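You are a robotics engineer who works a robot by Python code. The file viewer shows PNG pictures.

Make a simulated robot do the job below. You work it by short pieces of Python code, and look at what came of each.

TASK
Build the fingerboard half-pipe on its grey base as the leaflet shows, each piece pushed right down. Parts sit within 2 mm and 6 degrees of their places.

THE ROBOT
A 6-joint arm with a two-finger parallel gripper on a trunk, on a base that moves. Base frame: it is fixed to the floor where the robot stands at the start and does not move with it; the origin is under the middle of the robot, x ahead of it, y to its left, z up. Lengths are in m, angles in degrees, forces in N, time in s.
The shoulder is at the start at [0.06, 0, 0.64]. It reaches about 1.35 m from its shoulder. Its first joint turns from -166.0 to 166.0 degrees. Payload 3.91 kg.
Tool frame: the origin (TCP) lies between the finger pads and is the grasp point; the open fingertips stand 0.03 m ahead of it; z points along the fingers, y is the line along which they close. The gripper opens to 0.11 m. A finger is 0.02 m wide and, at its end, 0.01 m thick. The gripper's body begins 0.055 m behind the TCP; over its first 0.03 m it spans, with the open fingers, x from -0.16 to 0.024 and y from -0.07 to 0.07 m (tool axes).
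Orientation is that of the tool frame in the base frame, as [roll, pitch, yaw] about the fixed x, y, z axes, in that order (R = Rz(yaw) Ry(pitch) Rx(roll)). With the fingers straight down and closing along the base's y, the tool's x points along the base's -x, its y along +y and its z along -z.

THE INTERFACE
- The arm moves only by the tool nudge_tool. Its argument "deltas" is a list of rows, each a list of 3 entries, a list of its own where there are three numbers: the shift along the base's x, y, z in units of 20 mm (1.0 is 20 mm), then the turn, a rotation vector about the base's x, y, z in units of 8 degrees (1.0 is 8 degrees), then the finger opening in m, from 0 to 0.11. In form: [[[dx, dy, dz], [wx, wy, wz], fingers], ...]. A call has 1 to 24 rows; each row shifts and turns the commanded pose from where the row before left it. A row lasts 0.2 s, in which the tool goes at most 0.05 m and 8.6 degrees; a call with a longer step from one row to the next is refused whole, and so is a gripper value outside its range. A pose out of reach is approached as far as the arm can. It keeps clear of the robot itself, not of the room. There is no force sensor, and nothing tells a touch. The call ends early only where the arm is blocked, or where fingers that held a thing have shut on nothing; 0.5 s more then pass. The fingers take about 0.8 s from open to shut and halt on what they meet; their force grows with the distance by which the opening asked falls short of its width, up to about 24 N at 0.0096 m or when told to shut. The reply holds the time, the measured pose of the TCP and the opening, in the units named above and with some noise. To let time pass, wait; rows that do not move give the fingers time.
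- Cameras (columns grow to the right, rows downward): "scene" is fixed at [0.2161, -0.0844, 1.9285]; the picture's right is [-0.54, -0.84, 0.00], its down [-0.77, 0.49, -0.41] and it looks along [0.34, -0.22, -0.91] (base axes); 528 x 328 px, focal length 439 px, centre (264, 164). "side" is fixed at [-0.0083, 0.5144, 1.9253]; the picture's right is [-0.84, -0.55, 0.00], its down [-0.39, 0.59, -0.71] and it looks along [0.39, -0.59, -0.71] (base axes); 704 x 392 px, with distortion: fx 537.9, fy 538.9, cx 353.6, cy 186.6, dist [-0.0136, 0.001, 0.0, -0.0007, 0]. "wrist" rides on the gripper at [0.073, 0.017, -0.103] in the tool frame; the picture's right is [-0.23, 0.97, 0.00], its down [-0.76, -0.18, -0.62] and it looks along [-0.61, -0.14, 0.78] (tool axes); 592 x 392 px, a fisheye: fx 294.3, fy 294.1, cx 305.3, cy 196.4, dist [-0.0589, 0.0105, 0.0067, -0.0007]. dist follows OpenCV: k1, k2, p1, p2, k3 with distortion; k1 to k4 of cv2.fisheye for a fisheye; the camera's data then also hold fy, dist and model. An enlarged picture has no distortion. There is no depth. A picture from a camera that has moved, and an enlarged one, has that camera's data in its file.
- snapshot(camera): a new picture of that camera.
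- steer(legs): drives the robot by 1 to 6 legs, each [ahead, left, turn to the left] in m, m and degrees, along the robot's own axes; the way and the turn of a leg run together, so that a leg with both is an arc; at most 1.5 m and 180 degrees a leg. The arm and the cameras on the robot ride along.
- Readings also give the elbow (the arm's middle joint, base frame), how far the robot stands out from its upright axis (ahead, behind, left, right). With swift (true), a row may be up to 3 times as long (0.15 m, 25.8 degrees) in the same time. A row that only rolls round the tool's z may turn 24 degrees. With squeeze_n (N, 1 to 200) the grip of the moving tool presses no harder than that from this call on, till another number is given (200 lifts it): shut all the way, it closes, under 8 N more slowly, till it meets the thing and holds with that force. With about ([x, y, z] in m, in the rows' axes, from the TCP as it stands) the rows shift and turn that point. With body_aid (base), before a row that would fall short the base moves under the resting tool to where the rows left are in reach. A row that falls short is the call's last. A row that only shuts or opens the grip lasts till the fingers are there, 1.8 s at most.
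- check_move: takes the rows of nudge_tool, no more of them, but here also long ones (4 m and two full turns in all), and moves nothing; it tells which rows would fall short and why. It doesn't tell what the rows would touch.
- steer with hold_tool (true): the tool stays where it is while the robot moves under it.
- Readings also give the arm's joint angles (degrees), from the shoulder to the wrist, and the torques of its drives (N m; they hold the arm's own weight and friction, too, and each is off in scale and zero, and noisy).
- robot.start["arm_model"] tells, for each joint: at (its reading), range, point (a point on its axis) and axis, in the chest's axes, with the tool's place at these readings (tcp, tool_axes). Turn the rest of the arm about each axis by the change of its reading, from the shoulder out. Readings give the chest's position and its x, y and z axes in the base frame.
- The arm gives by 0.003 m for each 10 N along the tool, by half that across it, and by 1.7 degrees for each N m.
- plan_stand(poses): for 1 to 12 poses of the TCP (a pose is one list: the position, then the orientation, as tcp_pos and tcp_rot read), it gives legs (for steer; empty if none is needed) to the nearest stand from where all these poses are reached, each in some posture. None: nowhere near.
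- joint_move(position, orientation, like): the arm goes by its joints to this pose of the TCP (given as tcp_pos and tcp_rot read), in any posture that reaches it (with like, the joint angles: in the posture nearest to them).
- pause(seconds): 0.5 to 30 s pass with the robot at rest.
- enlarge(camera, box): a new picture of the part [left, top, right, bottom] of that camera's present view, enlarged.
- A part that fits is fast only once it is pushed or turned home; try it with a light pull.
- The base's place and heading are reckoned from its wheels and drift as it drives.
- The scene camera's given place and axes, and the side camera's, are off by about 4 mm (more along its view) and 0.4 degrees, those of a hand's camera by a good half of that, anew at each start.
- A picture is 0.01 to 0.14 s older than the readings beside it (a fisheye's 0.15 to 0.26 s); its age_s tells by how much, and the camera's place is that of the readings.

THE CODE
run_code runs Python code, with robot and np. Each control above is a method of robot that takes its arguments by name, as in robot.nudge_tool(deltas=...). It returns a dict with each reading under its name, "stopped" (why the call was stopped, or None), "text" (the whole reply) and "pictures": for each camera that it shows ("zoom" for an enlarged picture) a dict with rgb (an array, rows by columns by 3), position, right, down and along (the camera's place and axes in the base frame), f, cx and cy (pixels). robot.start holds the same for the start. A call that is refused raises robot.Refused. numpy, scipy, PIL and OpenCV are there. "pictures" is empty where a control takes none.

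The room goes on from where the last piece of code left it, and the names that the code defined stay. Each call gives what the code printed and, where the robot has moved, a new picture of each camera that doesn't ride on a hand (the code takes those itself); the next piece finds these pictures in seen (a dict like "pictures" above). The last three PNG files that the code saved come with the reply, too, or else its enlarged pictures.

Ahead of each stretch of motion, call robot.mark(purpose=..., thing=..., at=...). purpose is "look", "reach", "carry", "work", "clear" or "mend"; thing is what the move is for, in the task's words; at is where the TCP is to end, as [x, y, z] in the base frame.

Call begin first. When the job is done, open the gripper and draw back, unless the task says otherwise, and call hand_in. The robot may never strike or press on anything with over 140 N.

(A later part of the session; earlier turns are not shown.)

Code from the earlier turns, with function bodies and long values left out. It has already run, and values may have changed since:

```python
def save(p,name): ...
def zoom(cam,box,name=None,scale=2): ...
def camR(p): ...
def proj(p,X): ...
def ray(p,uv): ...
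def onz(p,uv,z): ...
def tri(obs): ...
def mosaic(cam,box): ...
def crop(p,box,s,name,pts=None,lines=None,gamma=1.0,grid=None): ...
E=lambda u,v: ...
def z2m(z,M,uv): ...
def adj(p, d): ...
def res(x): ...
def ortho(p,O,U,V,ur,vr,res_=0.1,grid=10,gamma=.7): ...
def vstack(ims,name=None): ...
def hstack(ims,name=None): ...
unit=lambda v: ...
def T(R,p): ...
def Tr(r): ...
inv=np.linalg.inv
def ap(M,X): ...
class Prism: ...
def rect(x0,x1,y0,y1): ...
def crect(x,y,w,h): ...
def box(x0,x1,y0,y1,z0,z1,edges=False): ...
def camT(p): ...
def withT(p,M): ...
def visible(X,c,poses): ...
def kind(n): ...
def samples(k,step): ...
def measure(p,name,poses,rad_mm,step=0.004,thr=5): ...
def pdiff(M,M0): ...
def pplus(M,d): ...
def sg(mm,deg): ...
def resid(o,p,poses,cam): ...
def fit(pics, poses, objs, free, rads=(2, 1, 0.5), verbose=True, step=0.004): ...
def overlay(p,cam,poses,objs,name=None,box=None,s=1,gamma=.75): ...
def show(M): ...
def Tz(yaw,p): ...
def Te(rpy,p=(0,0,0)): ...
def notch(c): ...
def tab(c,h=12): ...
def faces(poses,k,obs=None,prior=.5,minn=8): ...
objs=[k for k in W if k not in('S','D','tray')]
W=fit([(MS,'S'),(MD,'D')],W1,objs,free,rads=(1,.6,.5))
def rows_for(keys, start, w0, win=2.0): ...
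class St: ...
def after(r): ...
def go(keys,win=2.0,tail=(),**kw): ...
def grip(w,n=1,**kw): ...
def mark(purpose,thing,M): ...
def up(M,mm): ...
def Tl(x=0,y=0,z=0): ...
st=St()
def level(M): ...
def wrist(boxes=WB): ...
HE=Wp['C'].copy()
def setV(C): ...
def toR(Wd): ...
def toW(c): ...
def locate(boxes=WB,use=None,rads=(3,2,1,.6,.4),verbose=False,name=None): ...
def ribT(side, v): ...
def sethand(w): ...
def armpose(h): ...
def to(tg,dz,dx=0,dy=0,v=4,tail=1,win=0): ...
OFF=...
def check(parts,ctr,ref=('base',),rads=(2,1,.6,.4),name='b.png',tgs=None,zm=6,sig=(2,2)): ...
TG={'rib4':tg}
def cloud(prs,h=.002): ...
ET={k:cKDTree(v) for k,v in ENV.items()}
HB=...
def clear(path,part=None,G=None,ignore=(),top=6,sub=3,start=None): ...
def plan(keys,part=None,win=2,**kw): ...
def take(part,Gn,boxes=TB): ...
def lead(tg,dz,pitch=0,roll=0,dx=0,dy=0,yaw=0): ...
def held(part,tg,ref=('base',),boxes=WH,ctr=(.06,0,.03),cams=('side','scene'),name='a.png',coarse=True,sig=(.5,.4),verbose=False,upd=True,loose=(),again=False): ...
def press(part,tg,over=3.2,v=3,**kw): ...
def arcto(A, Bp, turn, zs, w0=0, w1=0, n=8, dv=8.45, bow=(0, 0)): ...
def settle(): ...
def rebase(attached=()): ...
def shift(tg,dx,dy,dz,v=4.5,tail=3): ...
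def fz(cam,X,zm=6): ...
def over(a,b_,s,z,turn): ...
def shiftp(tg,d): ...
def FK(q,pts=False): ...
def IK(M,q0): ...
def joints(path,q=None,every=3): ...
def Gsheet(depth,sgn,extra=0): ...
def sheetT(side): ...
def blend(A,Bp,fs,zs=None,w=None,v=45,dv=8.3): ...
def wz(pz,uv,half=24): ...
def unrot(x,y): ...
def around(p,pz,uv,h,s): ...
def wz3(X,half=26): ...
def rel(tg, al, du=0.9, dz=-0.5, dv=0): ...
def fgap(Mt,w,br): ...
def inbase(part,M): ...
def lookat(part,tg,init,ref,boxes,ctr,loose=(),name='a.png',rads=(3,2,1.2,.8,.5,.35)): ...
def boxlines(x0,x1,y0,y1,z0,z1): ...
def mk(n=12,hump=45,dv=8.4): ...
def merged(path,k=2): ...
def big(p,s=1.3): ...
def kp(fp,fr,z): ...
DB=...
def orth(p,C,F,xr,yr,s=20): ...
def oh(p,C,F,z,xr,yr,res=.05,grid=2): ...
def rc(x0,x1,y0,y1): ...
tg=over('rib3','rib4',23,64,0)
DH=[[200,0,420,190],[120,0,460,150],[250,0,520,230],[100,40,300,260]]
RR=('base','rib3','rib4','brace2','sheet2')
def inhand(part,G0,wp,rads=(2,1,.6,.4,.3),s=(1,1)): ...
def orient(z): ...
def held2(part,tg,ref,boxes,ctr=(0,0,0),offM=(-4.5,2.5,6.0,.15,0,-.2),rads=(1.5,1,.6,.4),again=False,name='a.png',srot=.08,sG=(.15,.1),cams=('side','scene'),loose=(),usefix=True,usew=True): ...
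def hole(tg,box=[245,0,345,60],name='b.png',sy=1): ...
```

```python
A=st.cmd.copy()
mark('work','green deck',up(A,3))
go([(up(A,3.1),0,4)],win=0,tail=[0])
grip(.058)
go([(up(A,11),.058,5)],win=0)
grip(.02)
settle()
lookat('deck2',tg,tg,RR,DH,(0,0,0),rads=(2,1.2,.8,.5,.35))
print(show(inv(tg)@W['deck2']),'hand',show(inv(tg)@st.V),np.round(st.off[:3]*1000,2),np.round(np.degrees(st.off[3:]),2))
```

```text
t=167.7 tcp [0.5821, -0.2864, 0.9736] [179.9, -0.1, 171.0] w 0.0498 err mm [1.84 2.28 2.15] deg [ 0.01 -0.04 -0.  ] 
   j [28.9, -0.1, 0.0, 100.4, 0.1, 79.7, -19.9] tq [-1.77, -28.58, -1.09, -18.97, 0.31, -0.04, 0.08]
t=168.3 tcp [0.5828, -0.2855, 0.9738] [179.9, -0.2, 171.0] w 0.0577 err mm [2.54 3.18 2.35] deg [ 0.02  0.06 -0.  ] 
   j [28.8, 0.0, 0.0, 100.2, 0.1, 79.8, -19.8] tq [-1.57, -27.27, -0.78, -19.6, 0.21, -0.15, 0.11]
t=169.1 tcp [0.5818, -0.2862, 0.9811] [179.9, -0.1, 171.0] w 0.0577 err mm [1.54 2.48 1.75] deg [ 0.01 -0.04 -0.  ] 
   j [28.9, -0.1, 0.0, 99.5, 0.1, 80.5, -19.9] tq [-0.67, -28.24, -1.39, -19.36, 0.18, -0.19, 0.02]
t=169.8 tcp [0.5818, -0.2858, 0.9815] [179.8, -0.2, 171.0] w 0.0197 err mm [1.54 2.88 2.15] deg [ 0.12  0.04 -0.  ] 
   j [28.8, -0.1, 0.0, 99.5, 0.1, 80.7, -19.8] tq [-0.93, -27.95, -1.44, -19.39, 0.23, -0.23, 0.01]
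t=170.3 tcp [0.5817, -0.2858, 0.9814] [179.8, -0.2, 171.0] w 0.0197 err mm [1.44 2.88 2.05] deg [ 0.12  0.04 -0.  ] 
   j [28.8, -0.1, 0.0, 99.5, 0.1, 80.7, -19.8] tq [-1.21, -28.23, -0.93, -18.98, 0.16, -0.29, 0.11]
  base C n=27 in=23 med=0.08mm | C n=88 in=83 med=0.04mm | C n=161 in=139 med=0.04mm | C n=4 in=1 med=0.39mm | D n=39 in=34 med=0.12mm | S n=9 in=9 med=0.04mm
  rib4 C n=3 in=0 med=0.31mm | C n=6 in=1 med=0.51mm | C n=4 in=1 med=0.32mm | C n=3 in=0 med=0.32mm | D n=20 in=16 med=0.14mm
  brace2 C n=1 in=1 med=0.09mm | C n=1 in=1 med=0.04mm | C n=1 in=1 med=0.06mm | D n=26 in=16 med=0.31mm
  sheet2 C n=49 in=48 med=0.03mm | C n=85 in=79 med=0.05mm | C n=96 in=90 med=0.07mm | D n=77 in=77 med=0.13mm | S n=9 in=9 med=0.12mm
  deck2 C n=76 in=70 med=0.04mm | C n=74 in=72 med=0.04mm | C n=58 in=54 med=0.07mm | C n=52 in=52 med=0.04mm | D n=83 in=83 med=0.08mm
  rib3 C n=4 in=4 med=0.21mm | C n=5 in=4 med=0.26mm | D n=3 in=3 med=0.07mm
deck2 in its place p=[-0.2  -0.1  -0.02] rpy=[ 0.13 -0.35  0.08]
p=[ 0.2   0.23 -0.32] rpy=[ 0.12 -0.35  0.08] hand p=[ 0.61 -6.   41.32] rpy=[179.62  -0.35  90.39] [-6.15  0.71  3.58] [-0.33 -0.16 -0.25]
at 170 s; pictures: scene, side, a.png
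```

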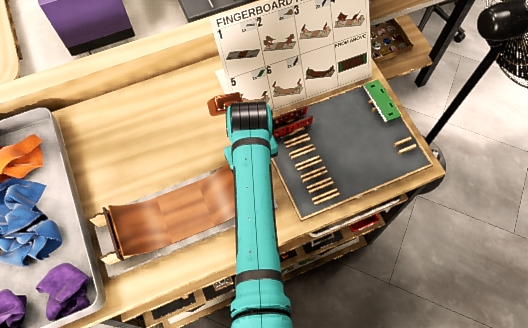

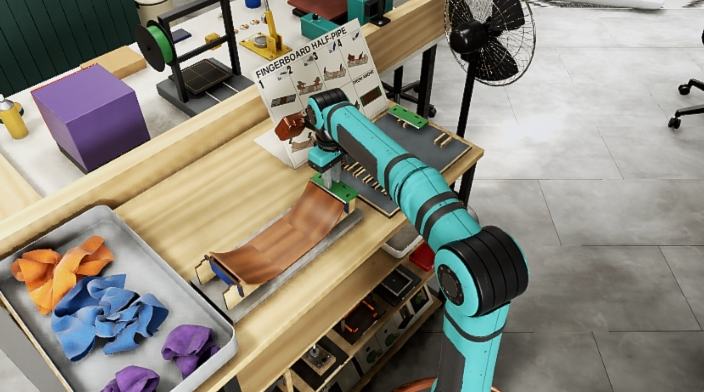

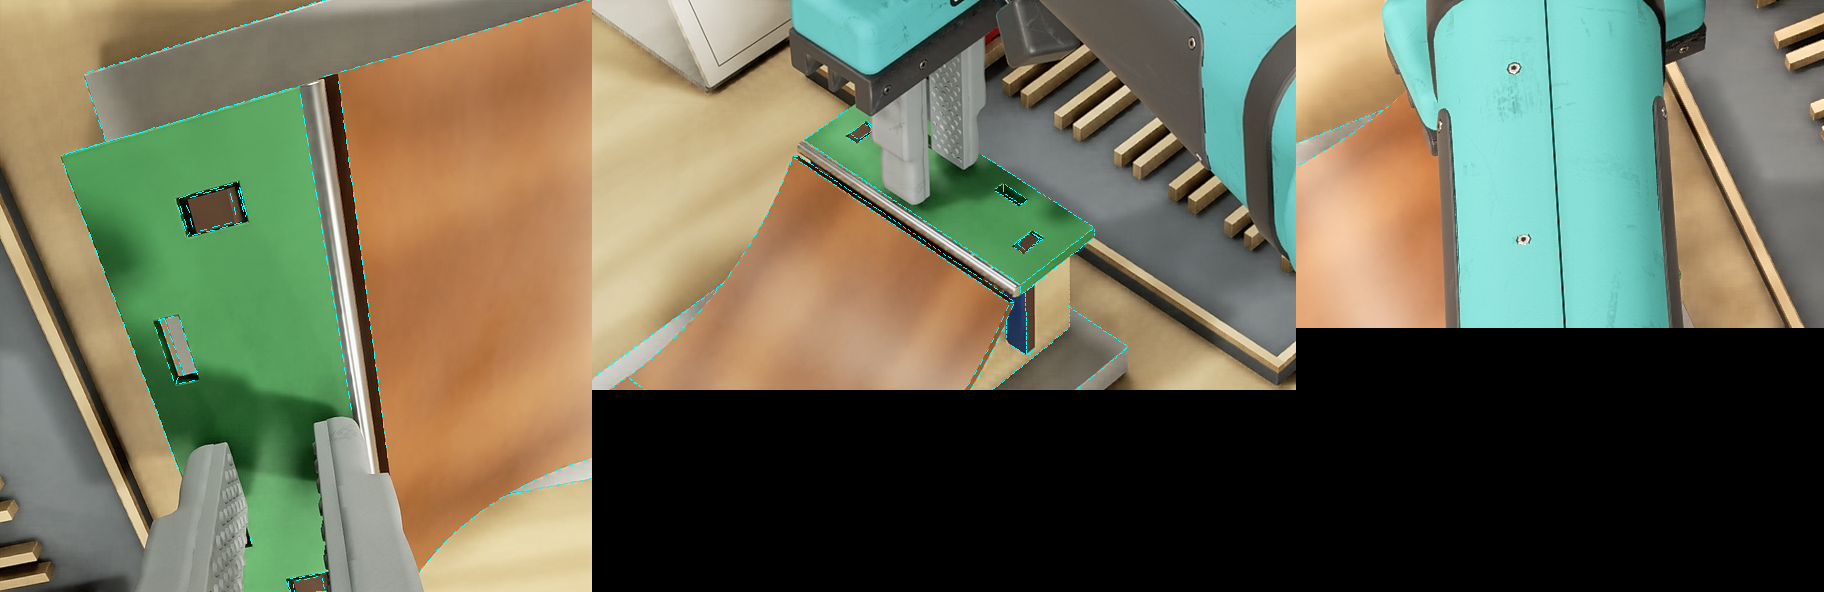

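```python
OFF['R171b']=np.r_[np.array([-6.1,1.1,3.7])/1000,np.radians([0,-.05,-.27])]
shift(tg,0,0,-8.2,v=4,tail=2)
G_dk1=Te([180,0,-90],[-.0002,.006,.0313])
offT=np.r_[np.array([-6.6,2.8,3.8])/1000,np.radians([-.05,0,-.3])]
gw=level(W['deck1'])@G_dk1;hov=pplus(up(gw,17),offT)
A=up(st.cmd,22);st.off=OFF['R171b'].copy()
keys=[(A,.02,14)]+arcto(A,up(hov,20),-180,[(0,0),(.15,-.3),(.5,-.2),(.85,.6),(1,1)],.02,.066,bow=(-.03,0))+[(hov,.066,14)]
rows,path=rows_for(keys,st.cmd,st.w,2)
clear(path);joints(path)
print(robot.check_move(deltas=merged(path))['text'])
def leafd(path):
    out=[]
    for M,w in path:
        X=ap(inv(W['base'])@toW(M),np.concatenate(list(HB.values())));out.append(ET['leaflet'].query(X)[0].min())
    print('leaflet',np.round(np.array(out)*1000))
leafd(path)
```

```text
t=171.3 tcp [0.5825, -0.2864, 0.9779] [-180.0, 0.0, 171.0] w 0.0195 err mm [2.24 2.28 6.75] deg [-0.11 -0.13 -0.  ] 
   j [28.9, 0.0, 0.0, 99.9, 0.1, 80.1, -19.8] tq [-0.95, -20.02, -1.19, -14.14, 0.08, -0.12, 0.1]
rows 27 clearances: fingers-deck2 0.1@0; fingers-brace2 4.8@0; fingers-sheet2 6.9@0; fingers-deck1 14.0@26
joints min [ 29.   0.   0.  63.  -0.  80. -20.] max [ 54.  30.   0. 100.   0.  87. 136.] end [ 54.  30.   0.  64.  -0.  86. 136.] max step [1.8 2.1 0.  2.6 0.  1.  7.7]
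every row is in reach
leaflet [104. 109. 115. 113. 114. 117. 123. 131. 141. 154. 167. 183. 199. 195. 188. 180. 171. 156. 142. 129. 118. 109. 101.  95.  90.  85.  83.]
at 171 s; pictures: scene, side
```

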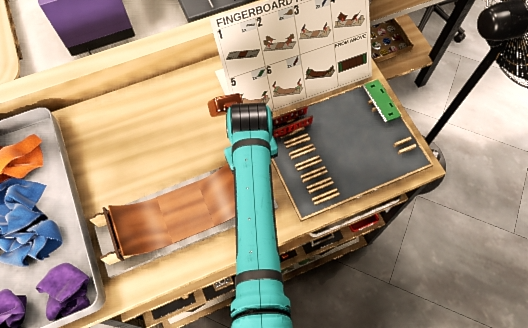

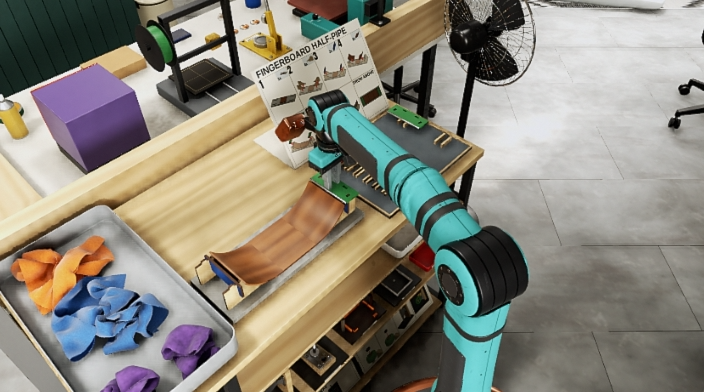

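```python
keys=[(A,.02,14)]+arcto(A,up(hov,20),-180,[(0,0),(.15,-.3),(.5,-.1),(.85,.6),(1,1)],.02,.067)+[(hov,.067,14)]
rows,path=rows_for(keys,st.cmd,st.w,2);clear(path);leafd(path)
st.off=offT.copy();mark('reach','green deck',toR(gw));go(keys,tail=[.067]*3)
def locate2(boxes,use,offM,rads=(3,2,1,.6,.4),srot=.1,name='a.png'):
    wp=wrist(boxes);sethand(st.width);h=pplus(st.M,-np.r_[np.array(offM[:3])/1000,np.radians(offM[3:])]);Wt=dict(W,hand=h,C=h@HE)
    Wt=fit([(p,'C') for p in wp],Wt,use,{'C':(Wt['C'],sg(3,srot))},rads=rads,verbose=False)
    d=pdiff(st.M,Wt['C']@inv(HE));setV(Wt['C']);Wt['hand']=st.V
    rr=np.concatenate([abs(resid(o,p,Wt,c)[0])/o['sig'] for o,p,c in fit.obs])
    print('hand',show(st.V),'offM',np.round(d[:3]*1000,2),np.round(np.degrees(d[3:]),2),'n',len(rr),'in',(rr<2).sum(),'off',np.round(st.off[:3]*1000,2),np.round(np.degrees(st.off[3:]),2))
    if name:hstack([overlay(p,'C',Wt,use) for p in wp],name)
    st.wp=wp;st.Wt=Wt
locate2(DB,['deck1'],(-6.3,4,6,-.05,0,-.25),rads=(4,3,2,1,.6,.4),srot=.15)
print(show(inv(W['deck1'])@st.V),st.width)
check(['deck2','sheet2','brace2','rib3','rib4'],[ap(TG['deck2'],[.02,0,-.02])],sig=(1,1))
```

```text
rows 27 clearances: fingers-deck2 0.1@0; fingers-brace2 4.8@0; fingers-sheet2 6.9@0; fingers-deck1 14.3@26
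leaflet [104. 109. 113. 108. 105. 105. 108. 113. 120. 130. 142. 156. 171. 168. 161. 155. 147. 134. 123. 114. 106. 100.  96.  93.  90.  85.  83.]
t=174.9 tcp [0.5841, -0.531, 0.9948] [-179.9, -0.1, 68.7] w 0.045 err mm [0.23 0.82 3.03] deg [-0.    0.12 -0.29] 
   j [45.5, 14.5, 0.0, 80.4, 0.1, 85.0, 65.7] tq [-0.82, -44.0, -1.06, -19.73, -0.07, -0.33, 0.01]
t=177.9 tcp [0.587, -0.7184, 0.9284] [-179.7, 0.2, -9.3] w 0.0669 err mm [0.36 0.45 0.7 ] deg [0.38 0.15 0.18] 
   j [53.8, 30.2, 0.0, 63.7, 0.1, 86.2, 135.5] tq [-1.79, -60.95, -1.57, -18.93, -0.1, 0.11, 0.04]
hand p=[ 593.47 -722.87  922.47] rpy=[-179.86    0.25   -9.25] offM [-6.47  4.47  5.93] [ 0.15 -0.08 -0.05] n 255 in 238 off [-6.82  4.02  5.23] [-0.23 -0.23 -0.23]
p=[-1.53  5.61 46.86] rpy=[-179.66    0.22  -90.07] 0.0669
  deck2 D n=127 in=97 med=0.05mm | S n=108 in=90 med=0.13mm
  sheet2 D n=95 in=95 med=0.03mm | S n=72 in=68 med=0.04mm
  brace2 D n=21 in=21 med=0.03mm | S n=21 in=21 med=0.05mm
  rib3 D n=4 in=4 med=0.15mm | S n=11 in=11 med=0.04mm
  rib4 D n=19 in=17 med=0.03mm | S n=15 in=12 med=0.04mm
  base D n=75 in=60 med=0.15mm | S n=29 in=28 med=0.13mm
deck2 in its place: p=[-0.19 -0.25 -0.9 ] rpy=[0.14 2.24 0.01]
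sheet2 in its place: p=[ 0.05 -0.19 -0.15] rpy=[-0.01  0.46  0.05]
brace2 in its place: p=[ 0.66 -0.36 -0.3 ] rpy=[0.11 0.3  0.29]
rib3 in its place: p=[-0.1   0.21  0.44] rpy=[-0.39  0.08  0.22]
rib4 in its place: p=[-0.32  0.27  0.76] rpy=[0.42 0.14 0.22]
at 178 s; pictures: scene, side, a.png, b.png
```

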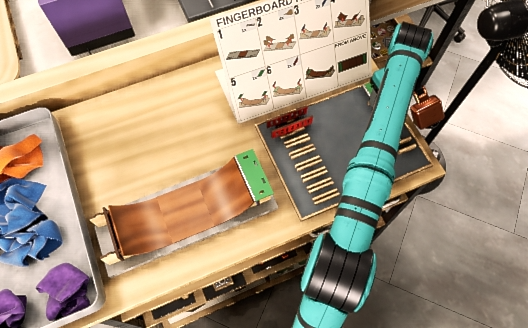

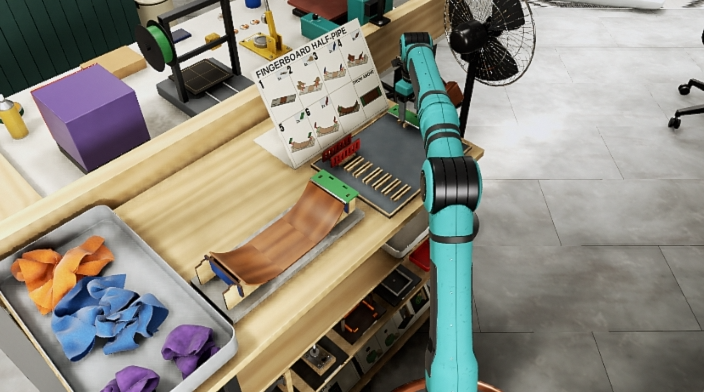

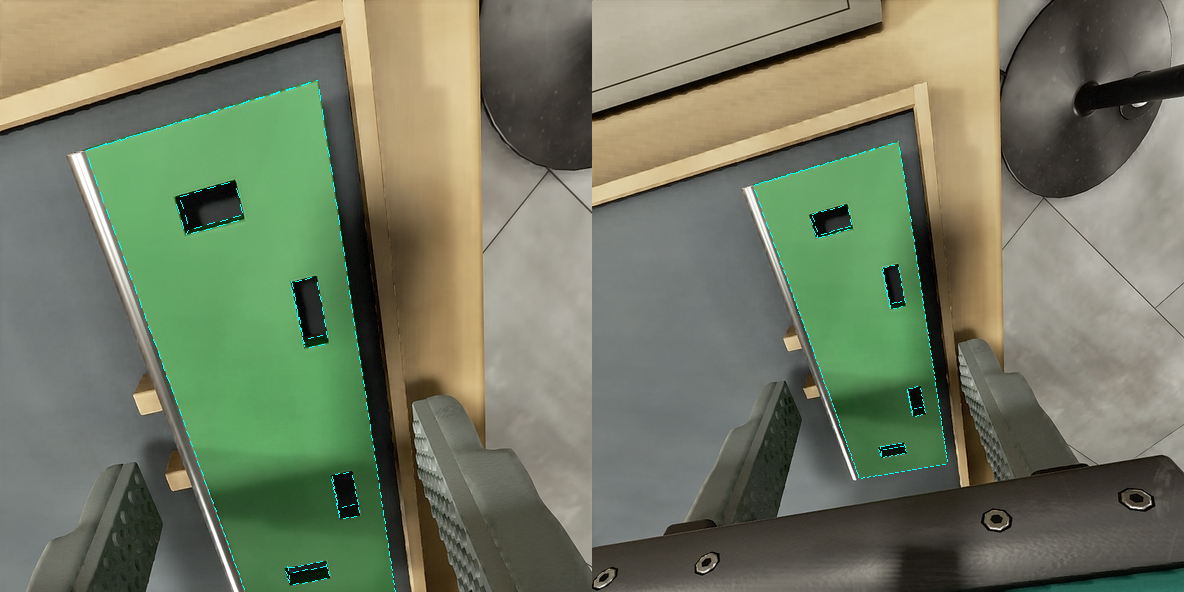

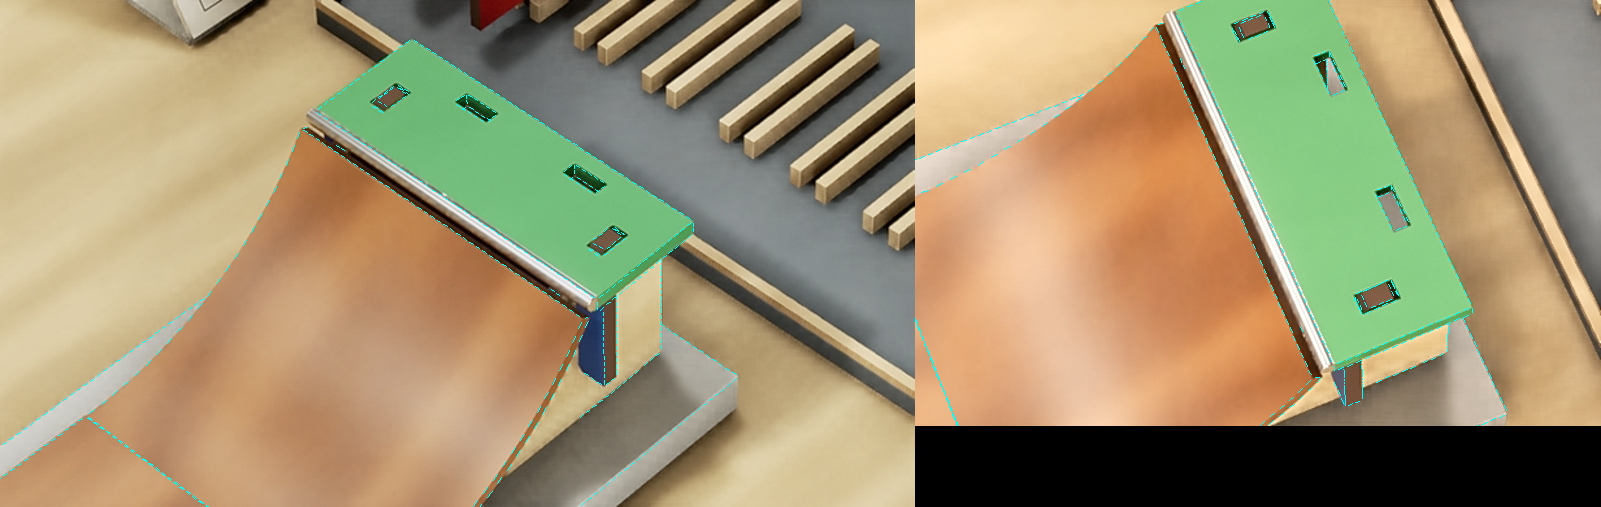

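```python
W['deck2']=TG['deck2'].copy();check(['deck2'],[ap(TG['deck2'],[0,0,0])],sig=(.7,.5),rads=(.6,.4,.3),name=None)
G_dk1=Te([180,0,-90],[-.0002,.006,.0320])
d=(G_dk1[:3,3]-(inv(W['deck1'])@st.V)[:3,3])*1000;print(d)
go([(shiftp(W['deck1'],d),st.w,7)],win=0,tail=[st.w]*3)
locate2(DB,['deck1'],(-6.3,4,6,.1,0,-.15),srot=.15)
print(show(inv(W['deck1'])@st.V))
```

```text
deck2 D n=111 in=108 med=0.05mm | S n=125 in=107 med=0.13mm
  base D n=38 in=35 med=0.06mm | S n=11 in=11 med=0.18mm
deck2 in its place: p=[0.09 0.17 0.29] rpy=[ 0.08 -0.51  0.04]
[  1.3321   0.3906 -14.8611]
t=179.2 tcp [0.5875, -0.7166, 0.9133] [-179.7, 0.2, -9.3] w 0.0669 err mm [1.05 0.92 0.47] deg [0.38 0.15 0.18] 
   j [53.7, 30.0, 0.0, 65.5, 0.1, 84.6, 135.5] tq [-1.01, -60.78, -0.99, -18.99, -0.1, 0.07, 0.07]
hand p=[ 593.15 -720.82  908.31] rpy=[-179.92    0.21   -9.24] offM [-5.65  4.22  4.99] [ 0.21 -0.05 -0.07] n 230 in 218 off [-6.69  3.3   4.53] [-0.17 -0.2  -0.25]
p=[ 0.48  6.24 32.71] rpy=[-179.72    0.18  -90.05]
at 179 s; pictures: scene, side, a.png
```

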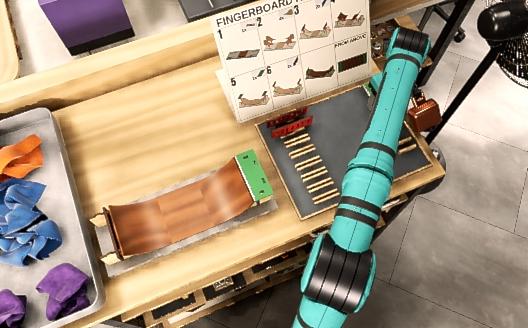

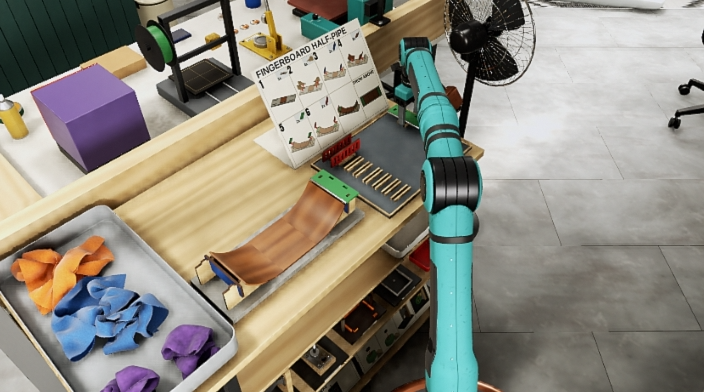

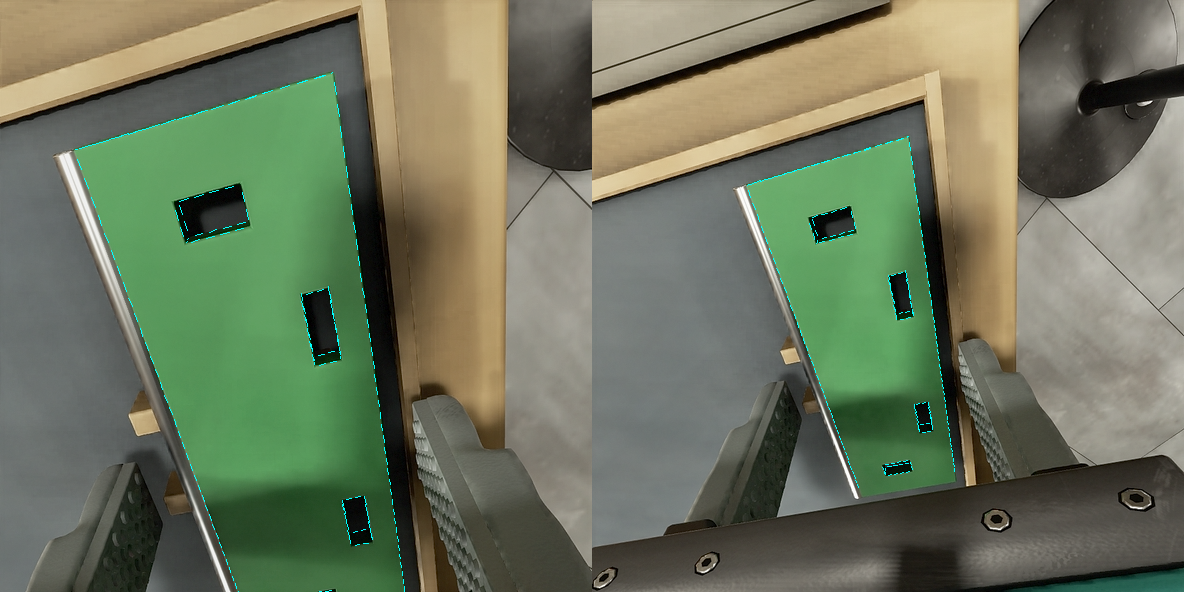

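```python
go([(shiftp(W['deck1'],[-.55,0,-1.0]),.056,7)],win=0,tail=[.056]*2)
locate2(DB,['deck1'],(-6,4,5.6,.1,0,-.15),srot=.15)
g=inv(W['deck1'])@st.V;print(show(g))
OFF['tray-9']=st.off.copy()
if g[2,3]<.0324:
    grip(0.0);go([(st.cmd,0,5)],win=0,tail=[0]) if False else None
    print(st.width)
```

```text
t=179.9 tcp [0.588, -0.7171, 0.9125] [-179.7, 0.3, -9.3] w 0.0559 err mm [1.64 0.97 0.67] deg [0.39 0.25 0.18] 
   j [53.8, 30.1, 0.0, 65.4, 0.0, 84.6, 135.5] tq [-1.17, -61.17, -1.32, -18.38, -0.1, -0.13, 0.09]
hand p=[ 593.24 -721.48  907.33] rpy=[-179.91    0.25   -9.22] offM [-5.24  4.38  5.17] [ 0.22  0.01 -0.08] n 235 in 223 off [-6.88  3.41  4.5 ] [-0.18 -0.24 -0.26]
p=[-0.14  6.04 31.73] rpy=[-179.72    0.22  -90.04]
t=180.9 tcp [0.5877, -0.7167, 0.9126] [179.9, 0.2, -9.3] w 0.0497 err mm [1.34 1.37 0.77] deg [-0.02  0.21  0.18] 
   j [53.7, 29.9, 0.0, 65.8, -0.2, 84.1, 135.6] tq [-2.08, -60.67, -1.52, -19.44, -0.1, 0.01, 0.11]
0.0497
at 181 s; pictures: scene, side, a.png
```

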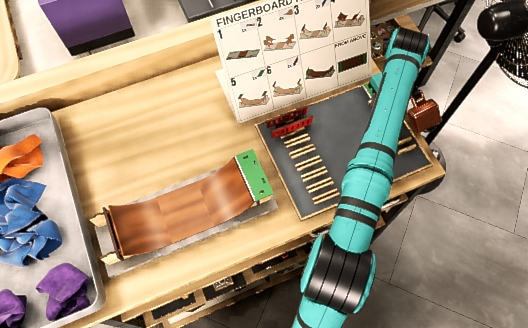

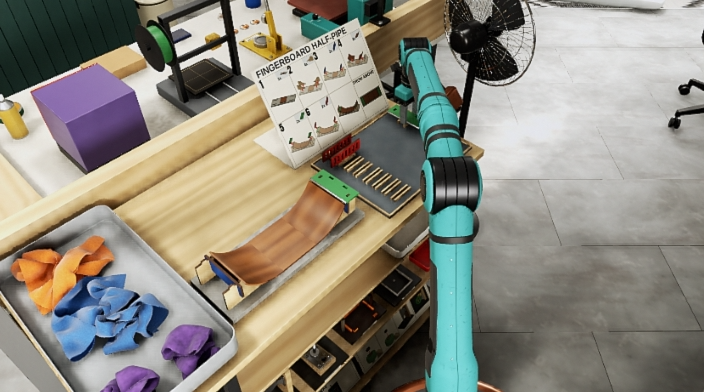

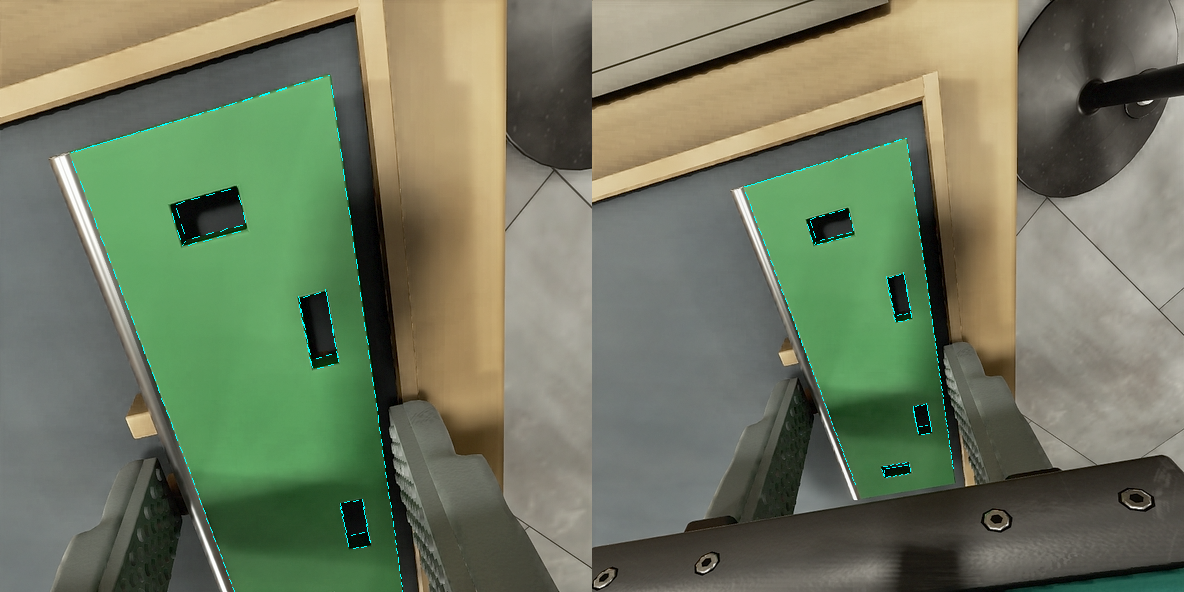

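```python
st.G=inhand('deck1',Te([180,.2,-89.6],[-.0001,.006,.0317]),wrist(DH),s=(1,.3));objs.remove('deck1')
TG['deck1']=ribT(1,0)@Tl(23,0,64)
LL=('base','rib1','rib2','brace1','sheet1')
Wsave={k:W[k].copy() for k in LL}
tg0=over('rib1','rib2',23,64,0)
check(['rib1','rib2','brace1','sheet1'],[ap(TG['deck1'],[.01,0,-.02])],sig=(.4,.25),rads=(1,.6,.4))
tg=over('rib1','rib2',23,64,0)
print(show(inv(TG['deck1'])@tg0),show(inv(TG['deck1'])@tg),[np.round(ap(inv(tg)@W[k],[.023,0,.07])*1000,2) for k in('rib1','rib2')])
A=st.cmd.copy();st.off=np.r_[np.array([-4.4,1.0,3.8])/1000,np.radians([.05,0,-.33])];H=lead(tg,10)
keys=[(up(A,8),0,5),(up(A,32),0,16)]+arcto(up(A,32),up(H,14),180,[(0,0),(.25,1.1),(.5,1.4),(.85,1.3),(1,1)],0,0)+[(H,0,8)]
rows,path=rows_for(keys,st.cmd,st.w,2);clear(path,'deck1',st.G);joints(path);leafd(path)
print(robot.check_move(deltas=merged(path))['text'])
print([round(M[2,3]*1000) for M,w in path])
```

```text
in hand p=[-0.16  6.12 31.61] rpy=[179.6    0.13 -90.  ] 349 367
  rib1 D n=64 in=61 med=0.04mm | S n=46 in=42 med=0.10mm
  rib2 D n=59 in=57 med=0.04mm | S n=34 in=31 med=0.07mm
  brace1 D n=113 in=112 med=0.05mm | S n=81 in=80 med=0.07mm
  sheet1 D n=132 in=132 med=0.04mm | S n=81 in=81 med=0.10mm
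  base D n=102 in=87 med=0.08mm | S n=32 in=30 med=0.05mm
rib1 in its place: p=[-0.36  0.44  0.17] rpy=[-0.11 -0.   -0.07]
rib2 in its place: p=[-0.38 -0.08  0.12] rpy=[-0.17  0.08 -0.01]
brace1 in its place: p=[ 0.48  0.31 -0.42] rpy=[0.05 0.05 0.06]
sheet1 in its place: p=[-0.13  0.53 -0.27] rpy=[ 0.03  0.37 -0.02]
p=[-0.3   0.17  0.3 ] rpy=[-0.   -0.    0.03] p=[-0.33  0.32  0.3 ] rpy=[-0.   -0.    0.04] [array([ 0.  , 50.22,  5.87]), array([  0.01, -50.2 ,   5.79])]
rows 29 clearances: part-rib1 4.1@28; part-rib2 4.2@28; part-sheet1 9.2@28; part-brace1 10.7@28; fingers-brace1 12.2@28; part-tray 14.4@0
joints min [-8. -2.  0. 64. -0. 80. 17.] max [ 54.  30.   0. 101.   0.  87. 136.] end [ -8.  -1.   0. 101.   0.  80.  17.] max step [3.6 3.  0.  3.6 0.  1.  6.5]
leaflet [ 78.  80.  85.  91.  96. 101. 108. 116. 127. 138. 149. 162. 167. 172. 179. 176. 160. 146. 137. 149. 178. 199. 231. 272. 321. 363. 382. 382. 381.]
every row is in reach
[913, 917, 926, 939, 952, 962, 972, 982, 992, 999, 1002, 1005, 1008, 1011, 1013, 1013, 1013, 1012, 1011, 1011, 1010, 1008, 1007, 1004, 999, 994, 987, 982, 980]
at 181 s; pictures: scene, side, b.png
```

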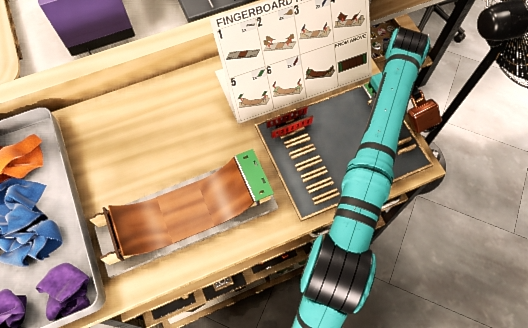

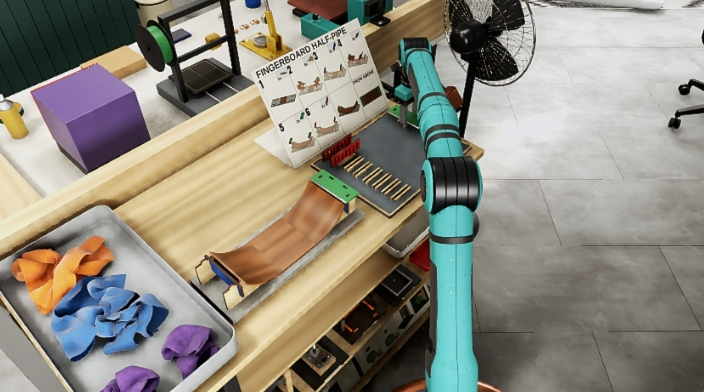

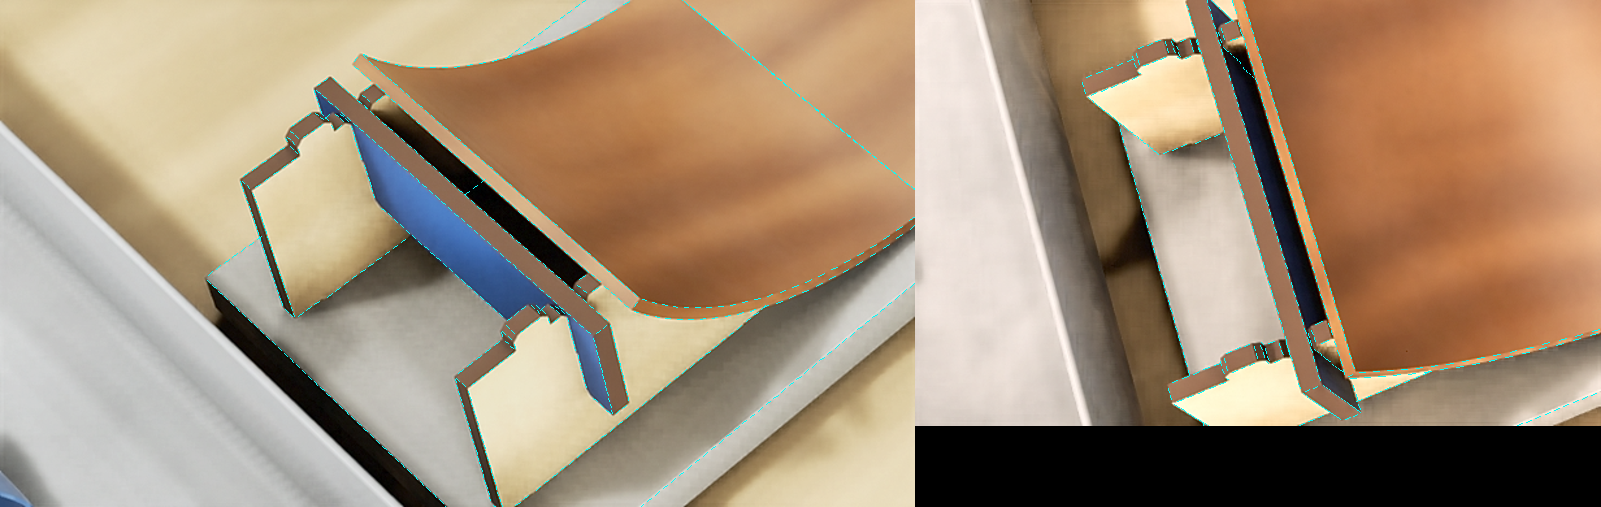

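```python
mark('carry','green deck',lead(tg,0));go(keys,tail=[0]*3)
DHL=[[200,0,420,190],[120,0,460,150],[60,0,300,230],[100,40,300,260]]
G1=inhand('deck1',st.G,wrist(DHL),s=(1,.3))
held2('deck1',tg,LL,DHL,offM=(-3.6,3,5.8,.05,0,-.25),rads=(3,2,1.5,1,.6,.4))
hole(tg,sy=-1)
```

```text
t=184.7 tcp [0.617, -0.2893, 1.0165] [179.9, -0.1, 86.8] w 0.0497 err mm [ 0.95 -0.57  3.2 ] deg [-0.11  0.05 -0.35] 
   j [27.5, 2.7, 0.0, 92.6, 0.1, 84.5, 65.6] tq [-2.13, -32.7, -0.89, -19.19, -0.03, -0.12, 0.14]
t=188.6 tcp [0.642, 0.0839, 0.9829] [179.5, 0.0, 170.3] w 0.0497 err mm [0.33 1.98 3.03] deg [ 0.07  0.12 -0.27] 
   j [-8.1, -1.0, 0.0, 100.3, 0.5, 80.3, 17.8] tq [-0.63, -27.95, -0.63, -19.18, 0.0, -0.36, 0.06]
in hand p=[ 0.05  6.32 31.07] rpy=[179.35   0.13 -89.93] 299 346
offM [-3.46  0.86  6.38] [ 0.09  0.03 -0.15] off [-3.79 -1.11  3.35] [ 0.02 -0.09  0.12] C.base 631/637 C.rib2 20/31 C.sheet1 310/341 C.deck1 292/339 D.base 62/76 D.rib1 22/22 D.rib2 16/16 D.brace1 29/29 D.sheet1 63/73 D.deck1 28/43 S.sheet1 8/8
  tool in part p=[-0.05  6.33 31.18] rpy=[179.51   0.11 -89.93]
  PART in target p=[-2.13 -1.18 10.89] rpy=[-0.06 -0.07 -0.52] keys [[-1.68, -1.18, 10.84], [-2.58, -1.18, 10.95]]
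at 189 s; pictures: scene, side, a.png, b.png
```

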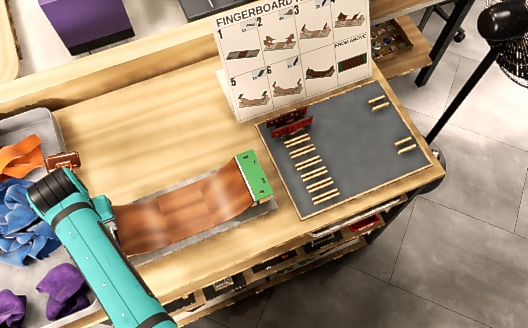

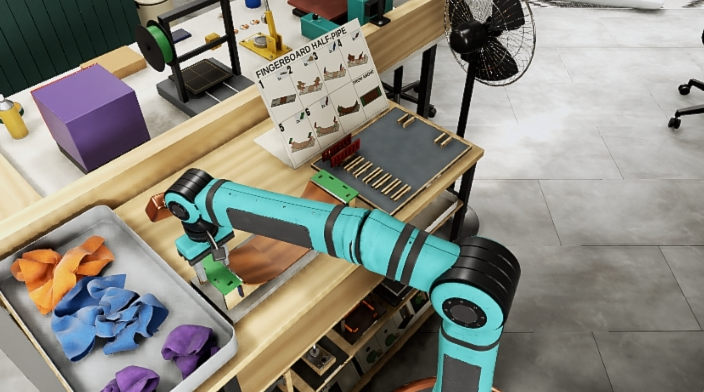

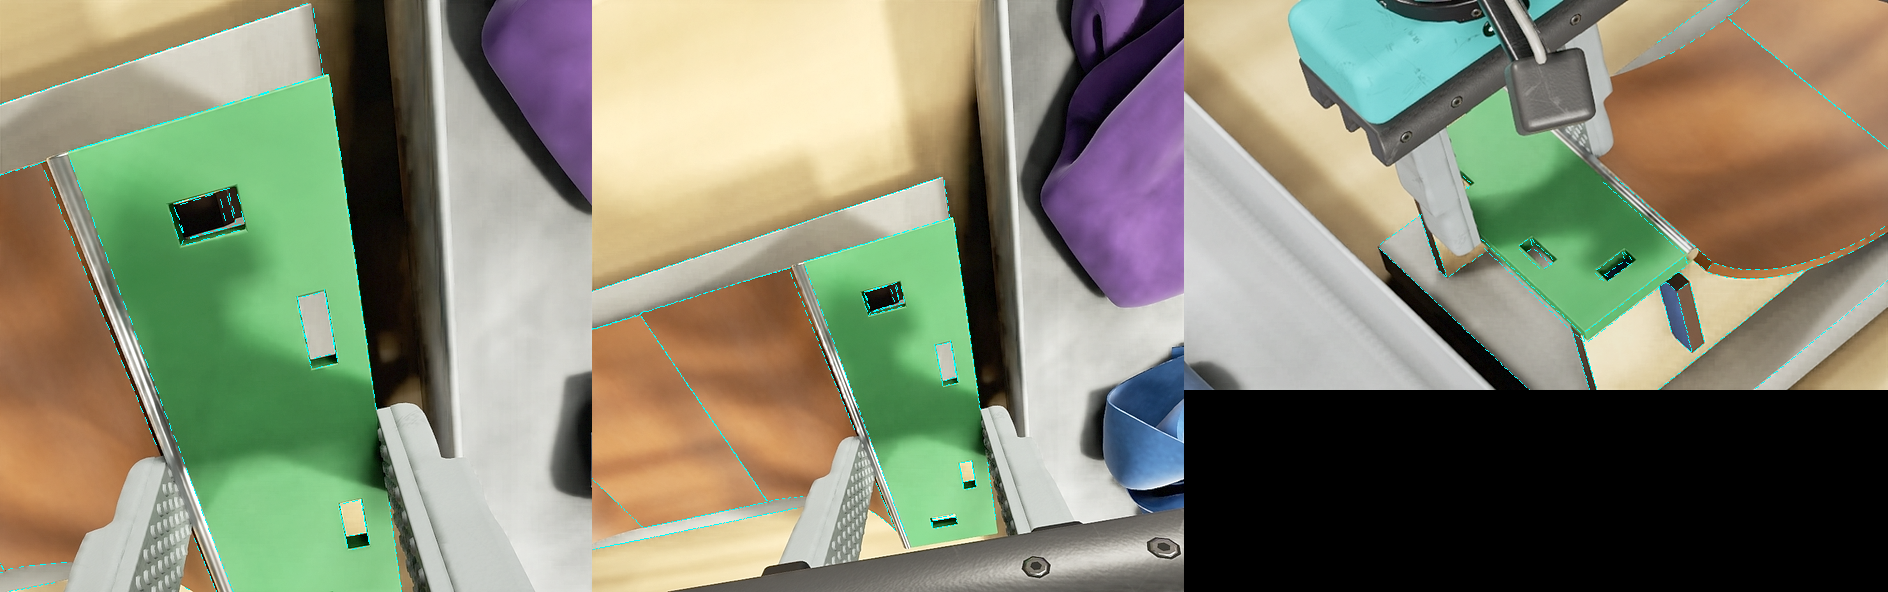

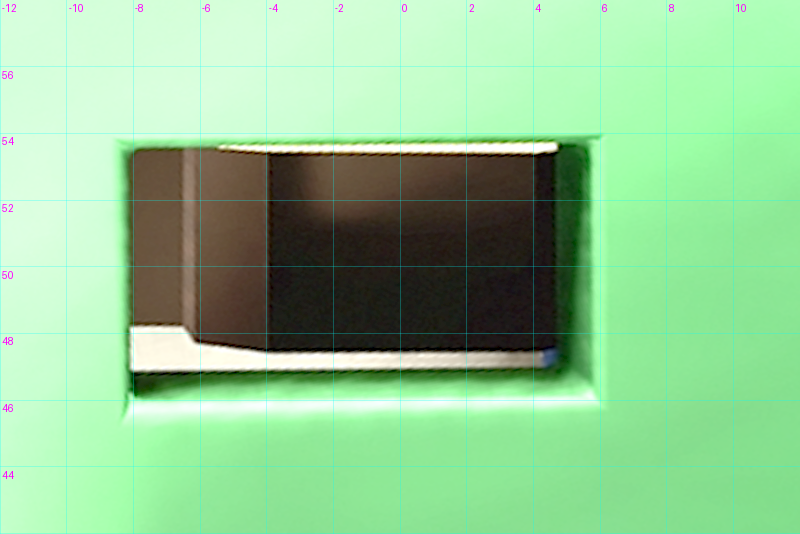

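```python
M=pplus(shiftp(tg,[2.1,1.05,-3.6]),np.r_[0,0,0,0,0,np.radians(.3)])
go([(M,0,3)],win=0,tail=[0]*3)
st.G=Te([179.55,.12,-89.96],[-.0001,.0062,.0315])
held2('deck1',tg,LL,DHL,offM=(-3.5,1.3,6.1,.05,0,-.2),rads=(2,1.5,1,.6,.4))
hole(tg,sy=-1)
```

```text
t=189.7 tcp [0.6434, 0.0807, 0.9781] [179.4, 0.0, 170.8] w 0.0497 err mm [1.02 1.02 1.83] deg [ 0.17  0.1  -0.07] 
   j [-7.8, -0.8, 0.0, 100.7, 0.4, 79.9, 17.0] tq [-1.84, -27.65, -1.02, -19.09, 0.1, -0.34, 0.13]
offM [-3.25  1.5   6.06] [ 0.14 -0.11 -0.13] off [-4.27  0.49  4.23] [-0.02 -0.21 -0.06] C.base 622/622 C.rib2 8/8 C.brace1 30/39 C.sheet1 197/204 C.deck1 315/349 C.rib1 2/2 D.base 63/77 D.rib1 25/25 D.rib2 22/23 D.brace1 29/29 D.sheet1 56/56 D.deck1 80/86 S.sheet1 8/8
  tool in part p=[-0.    6.38 31.18] rpy=[179.43   0.03 -89.95]
  PART in target p=[1.53 0.51 6.42] rpy=[-0.11 -0.12 -0.02] keys [[1.54, 0.51, 6.32], [1.51, 0.51, 6.51]]
at 190 s; pictures: scene, side, a.png, b.png
```

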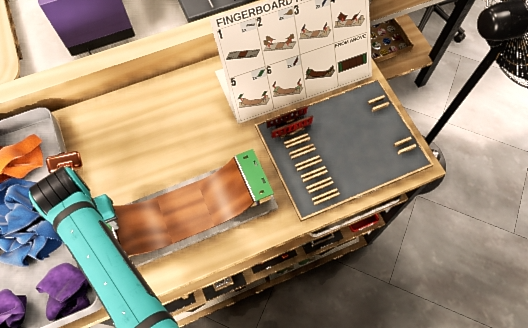

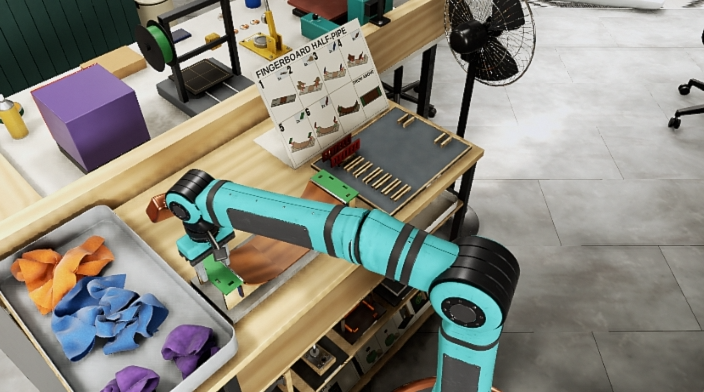

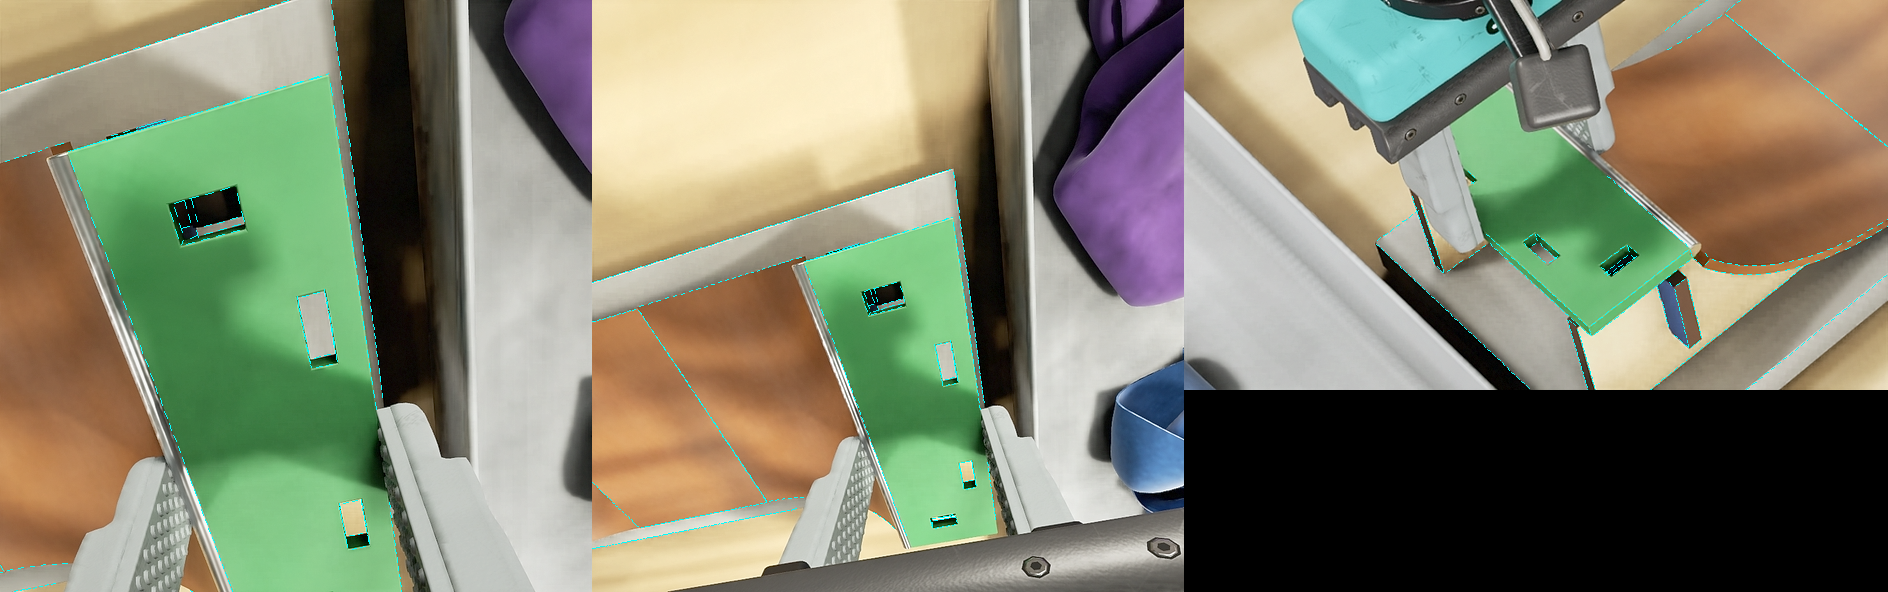

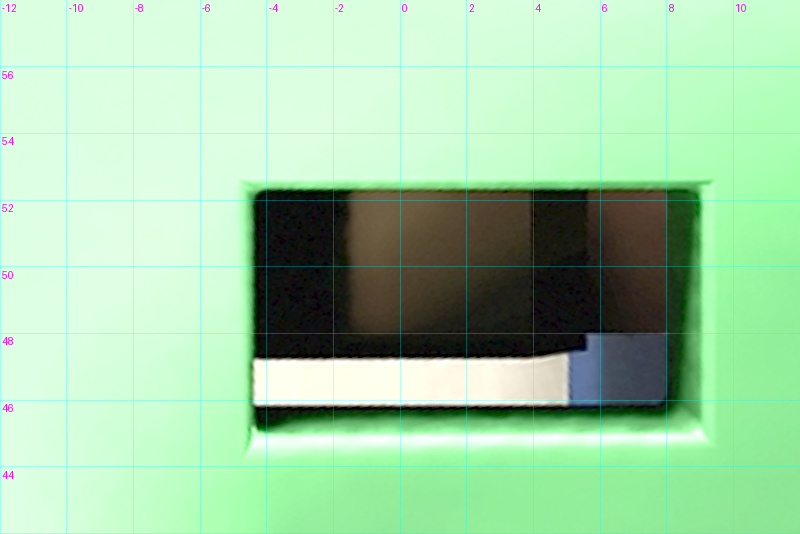

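```python
shift(tg,-1.45,-.7,0,v=3)
held2('deck1',tg,LL,DHL,offM=(-3.4,1.3,6.1,.1,-.05,-.15),rads=(2,1.5,1,.6,.4))
hole(tg,sy=-1)
```

```text
t=190.6 tcp [0.6419, 0.0829, 0.9764] [179.4, 0.0, 170.8] w 0.0497 err mm [-0.02  1.67  0.13] deg [ 0.17  0.1  -0.07] 
   j [-7.9, -0.9, 0.0, 100.8, 0.4, 79.8, 17.1] tq [-1.21, -27.42, -1.15, -19.2, 0.1, -0.25, 0.04]
offM [-3.88  2.33  4.6 ] [ 0.15 -0.05 -0.15] off [-3.86  0.66  4.46] [-0.02 -0.16 -0.08] C.base 670/671 C.rib2 13/19 C.sheet1 276/287 C.deck1 300/350 D.base 64/78 D.rib1 16/16 D.rib2 22/23 D.brace1 27/27 D.sheet1 58/58 D.deck1 86/87 S.sheet1 8/8
  tool in part p=[ 0.01  6.37 31.23] rpy=[179.4    0.04 -89.95]
  PART in target p=[ 0.31 -0.53  6.13] rpy=[-0.07 -0.15  0.  ] keys [[0.31, -0.53, 6.07], [0.31, -0.53, 6.19]]
at 191 s; pictures: scene, side, a.png, b.png
```

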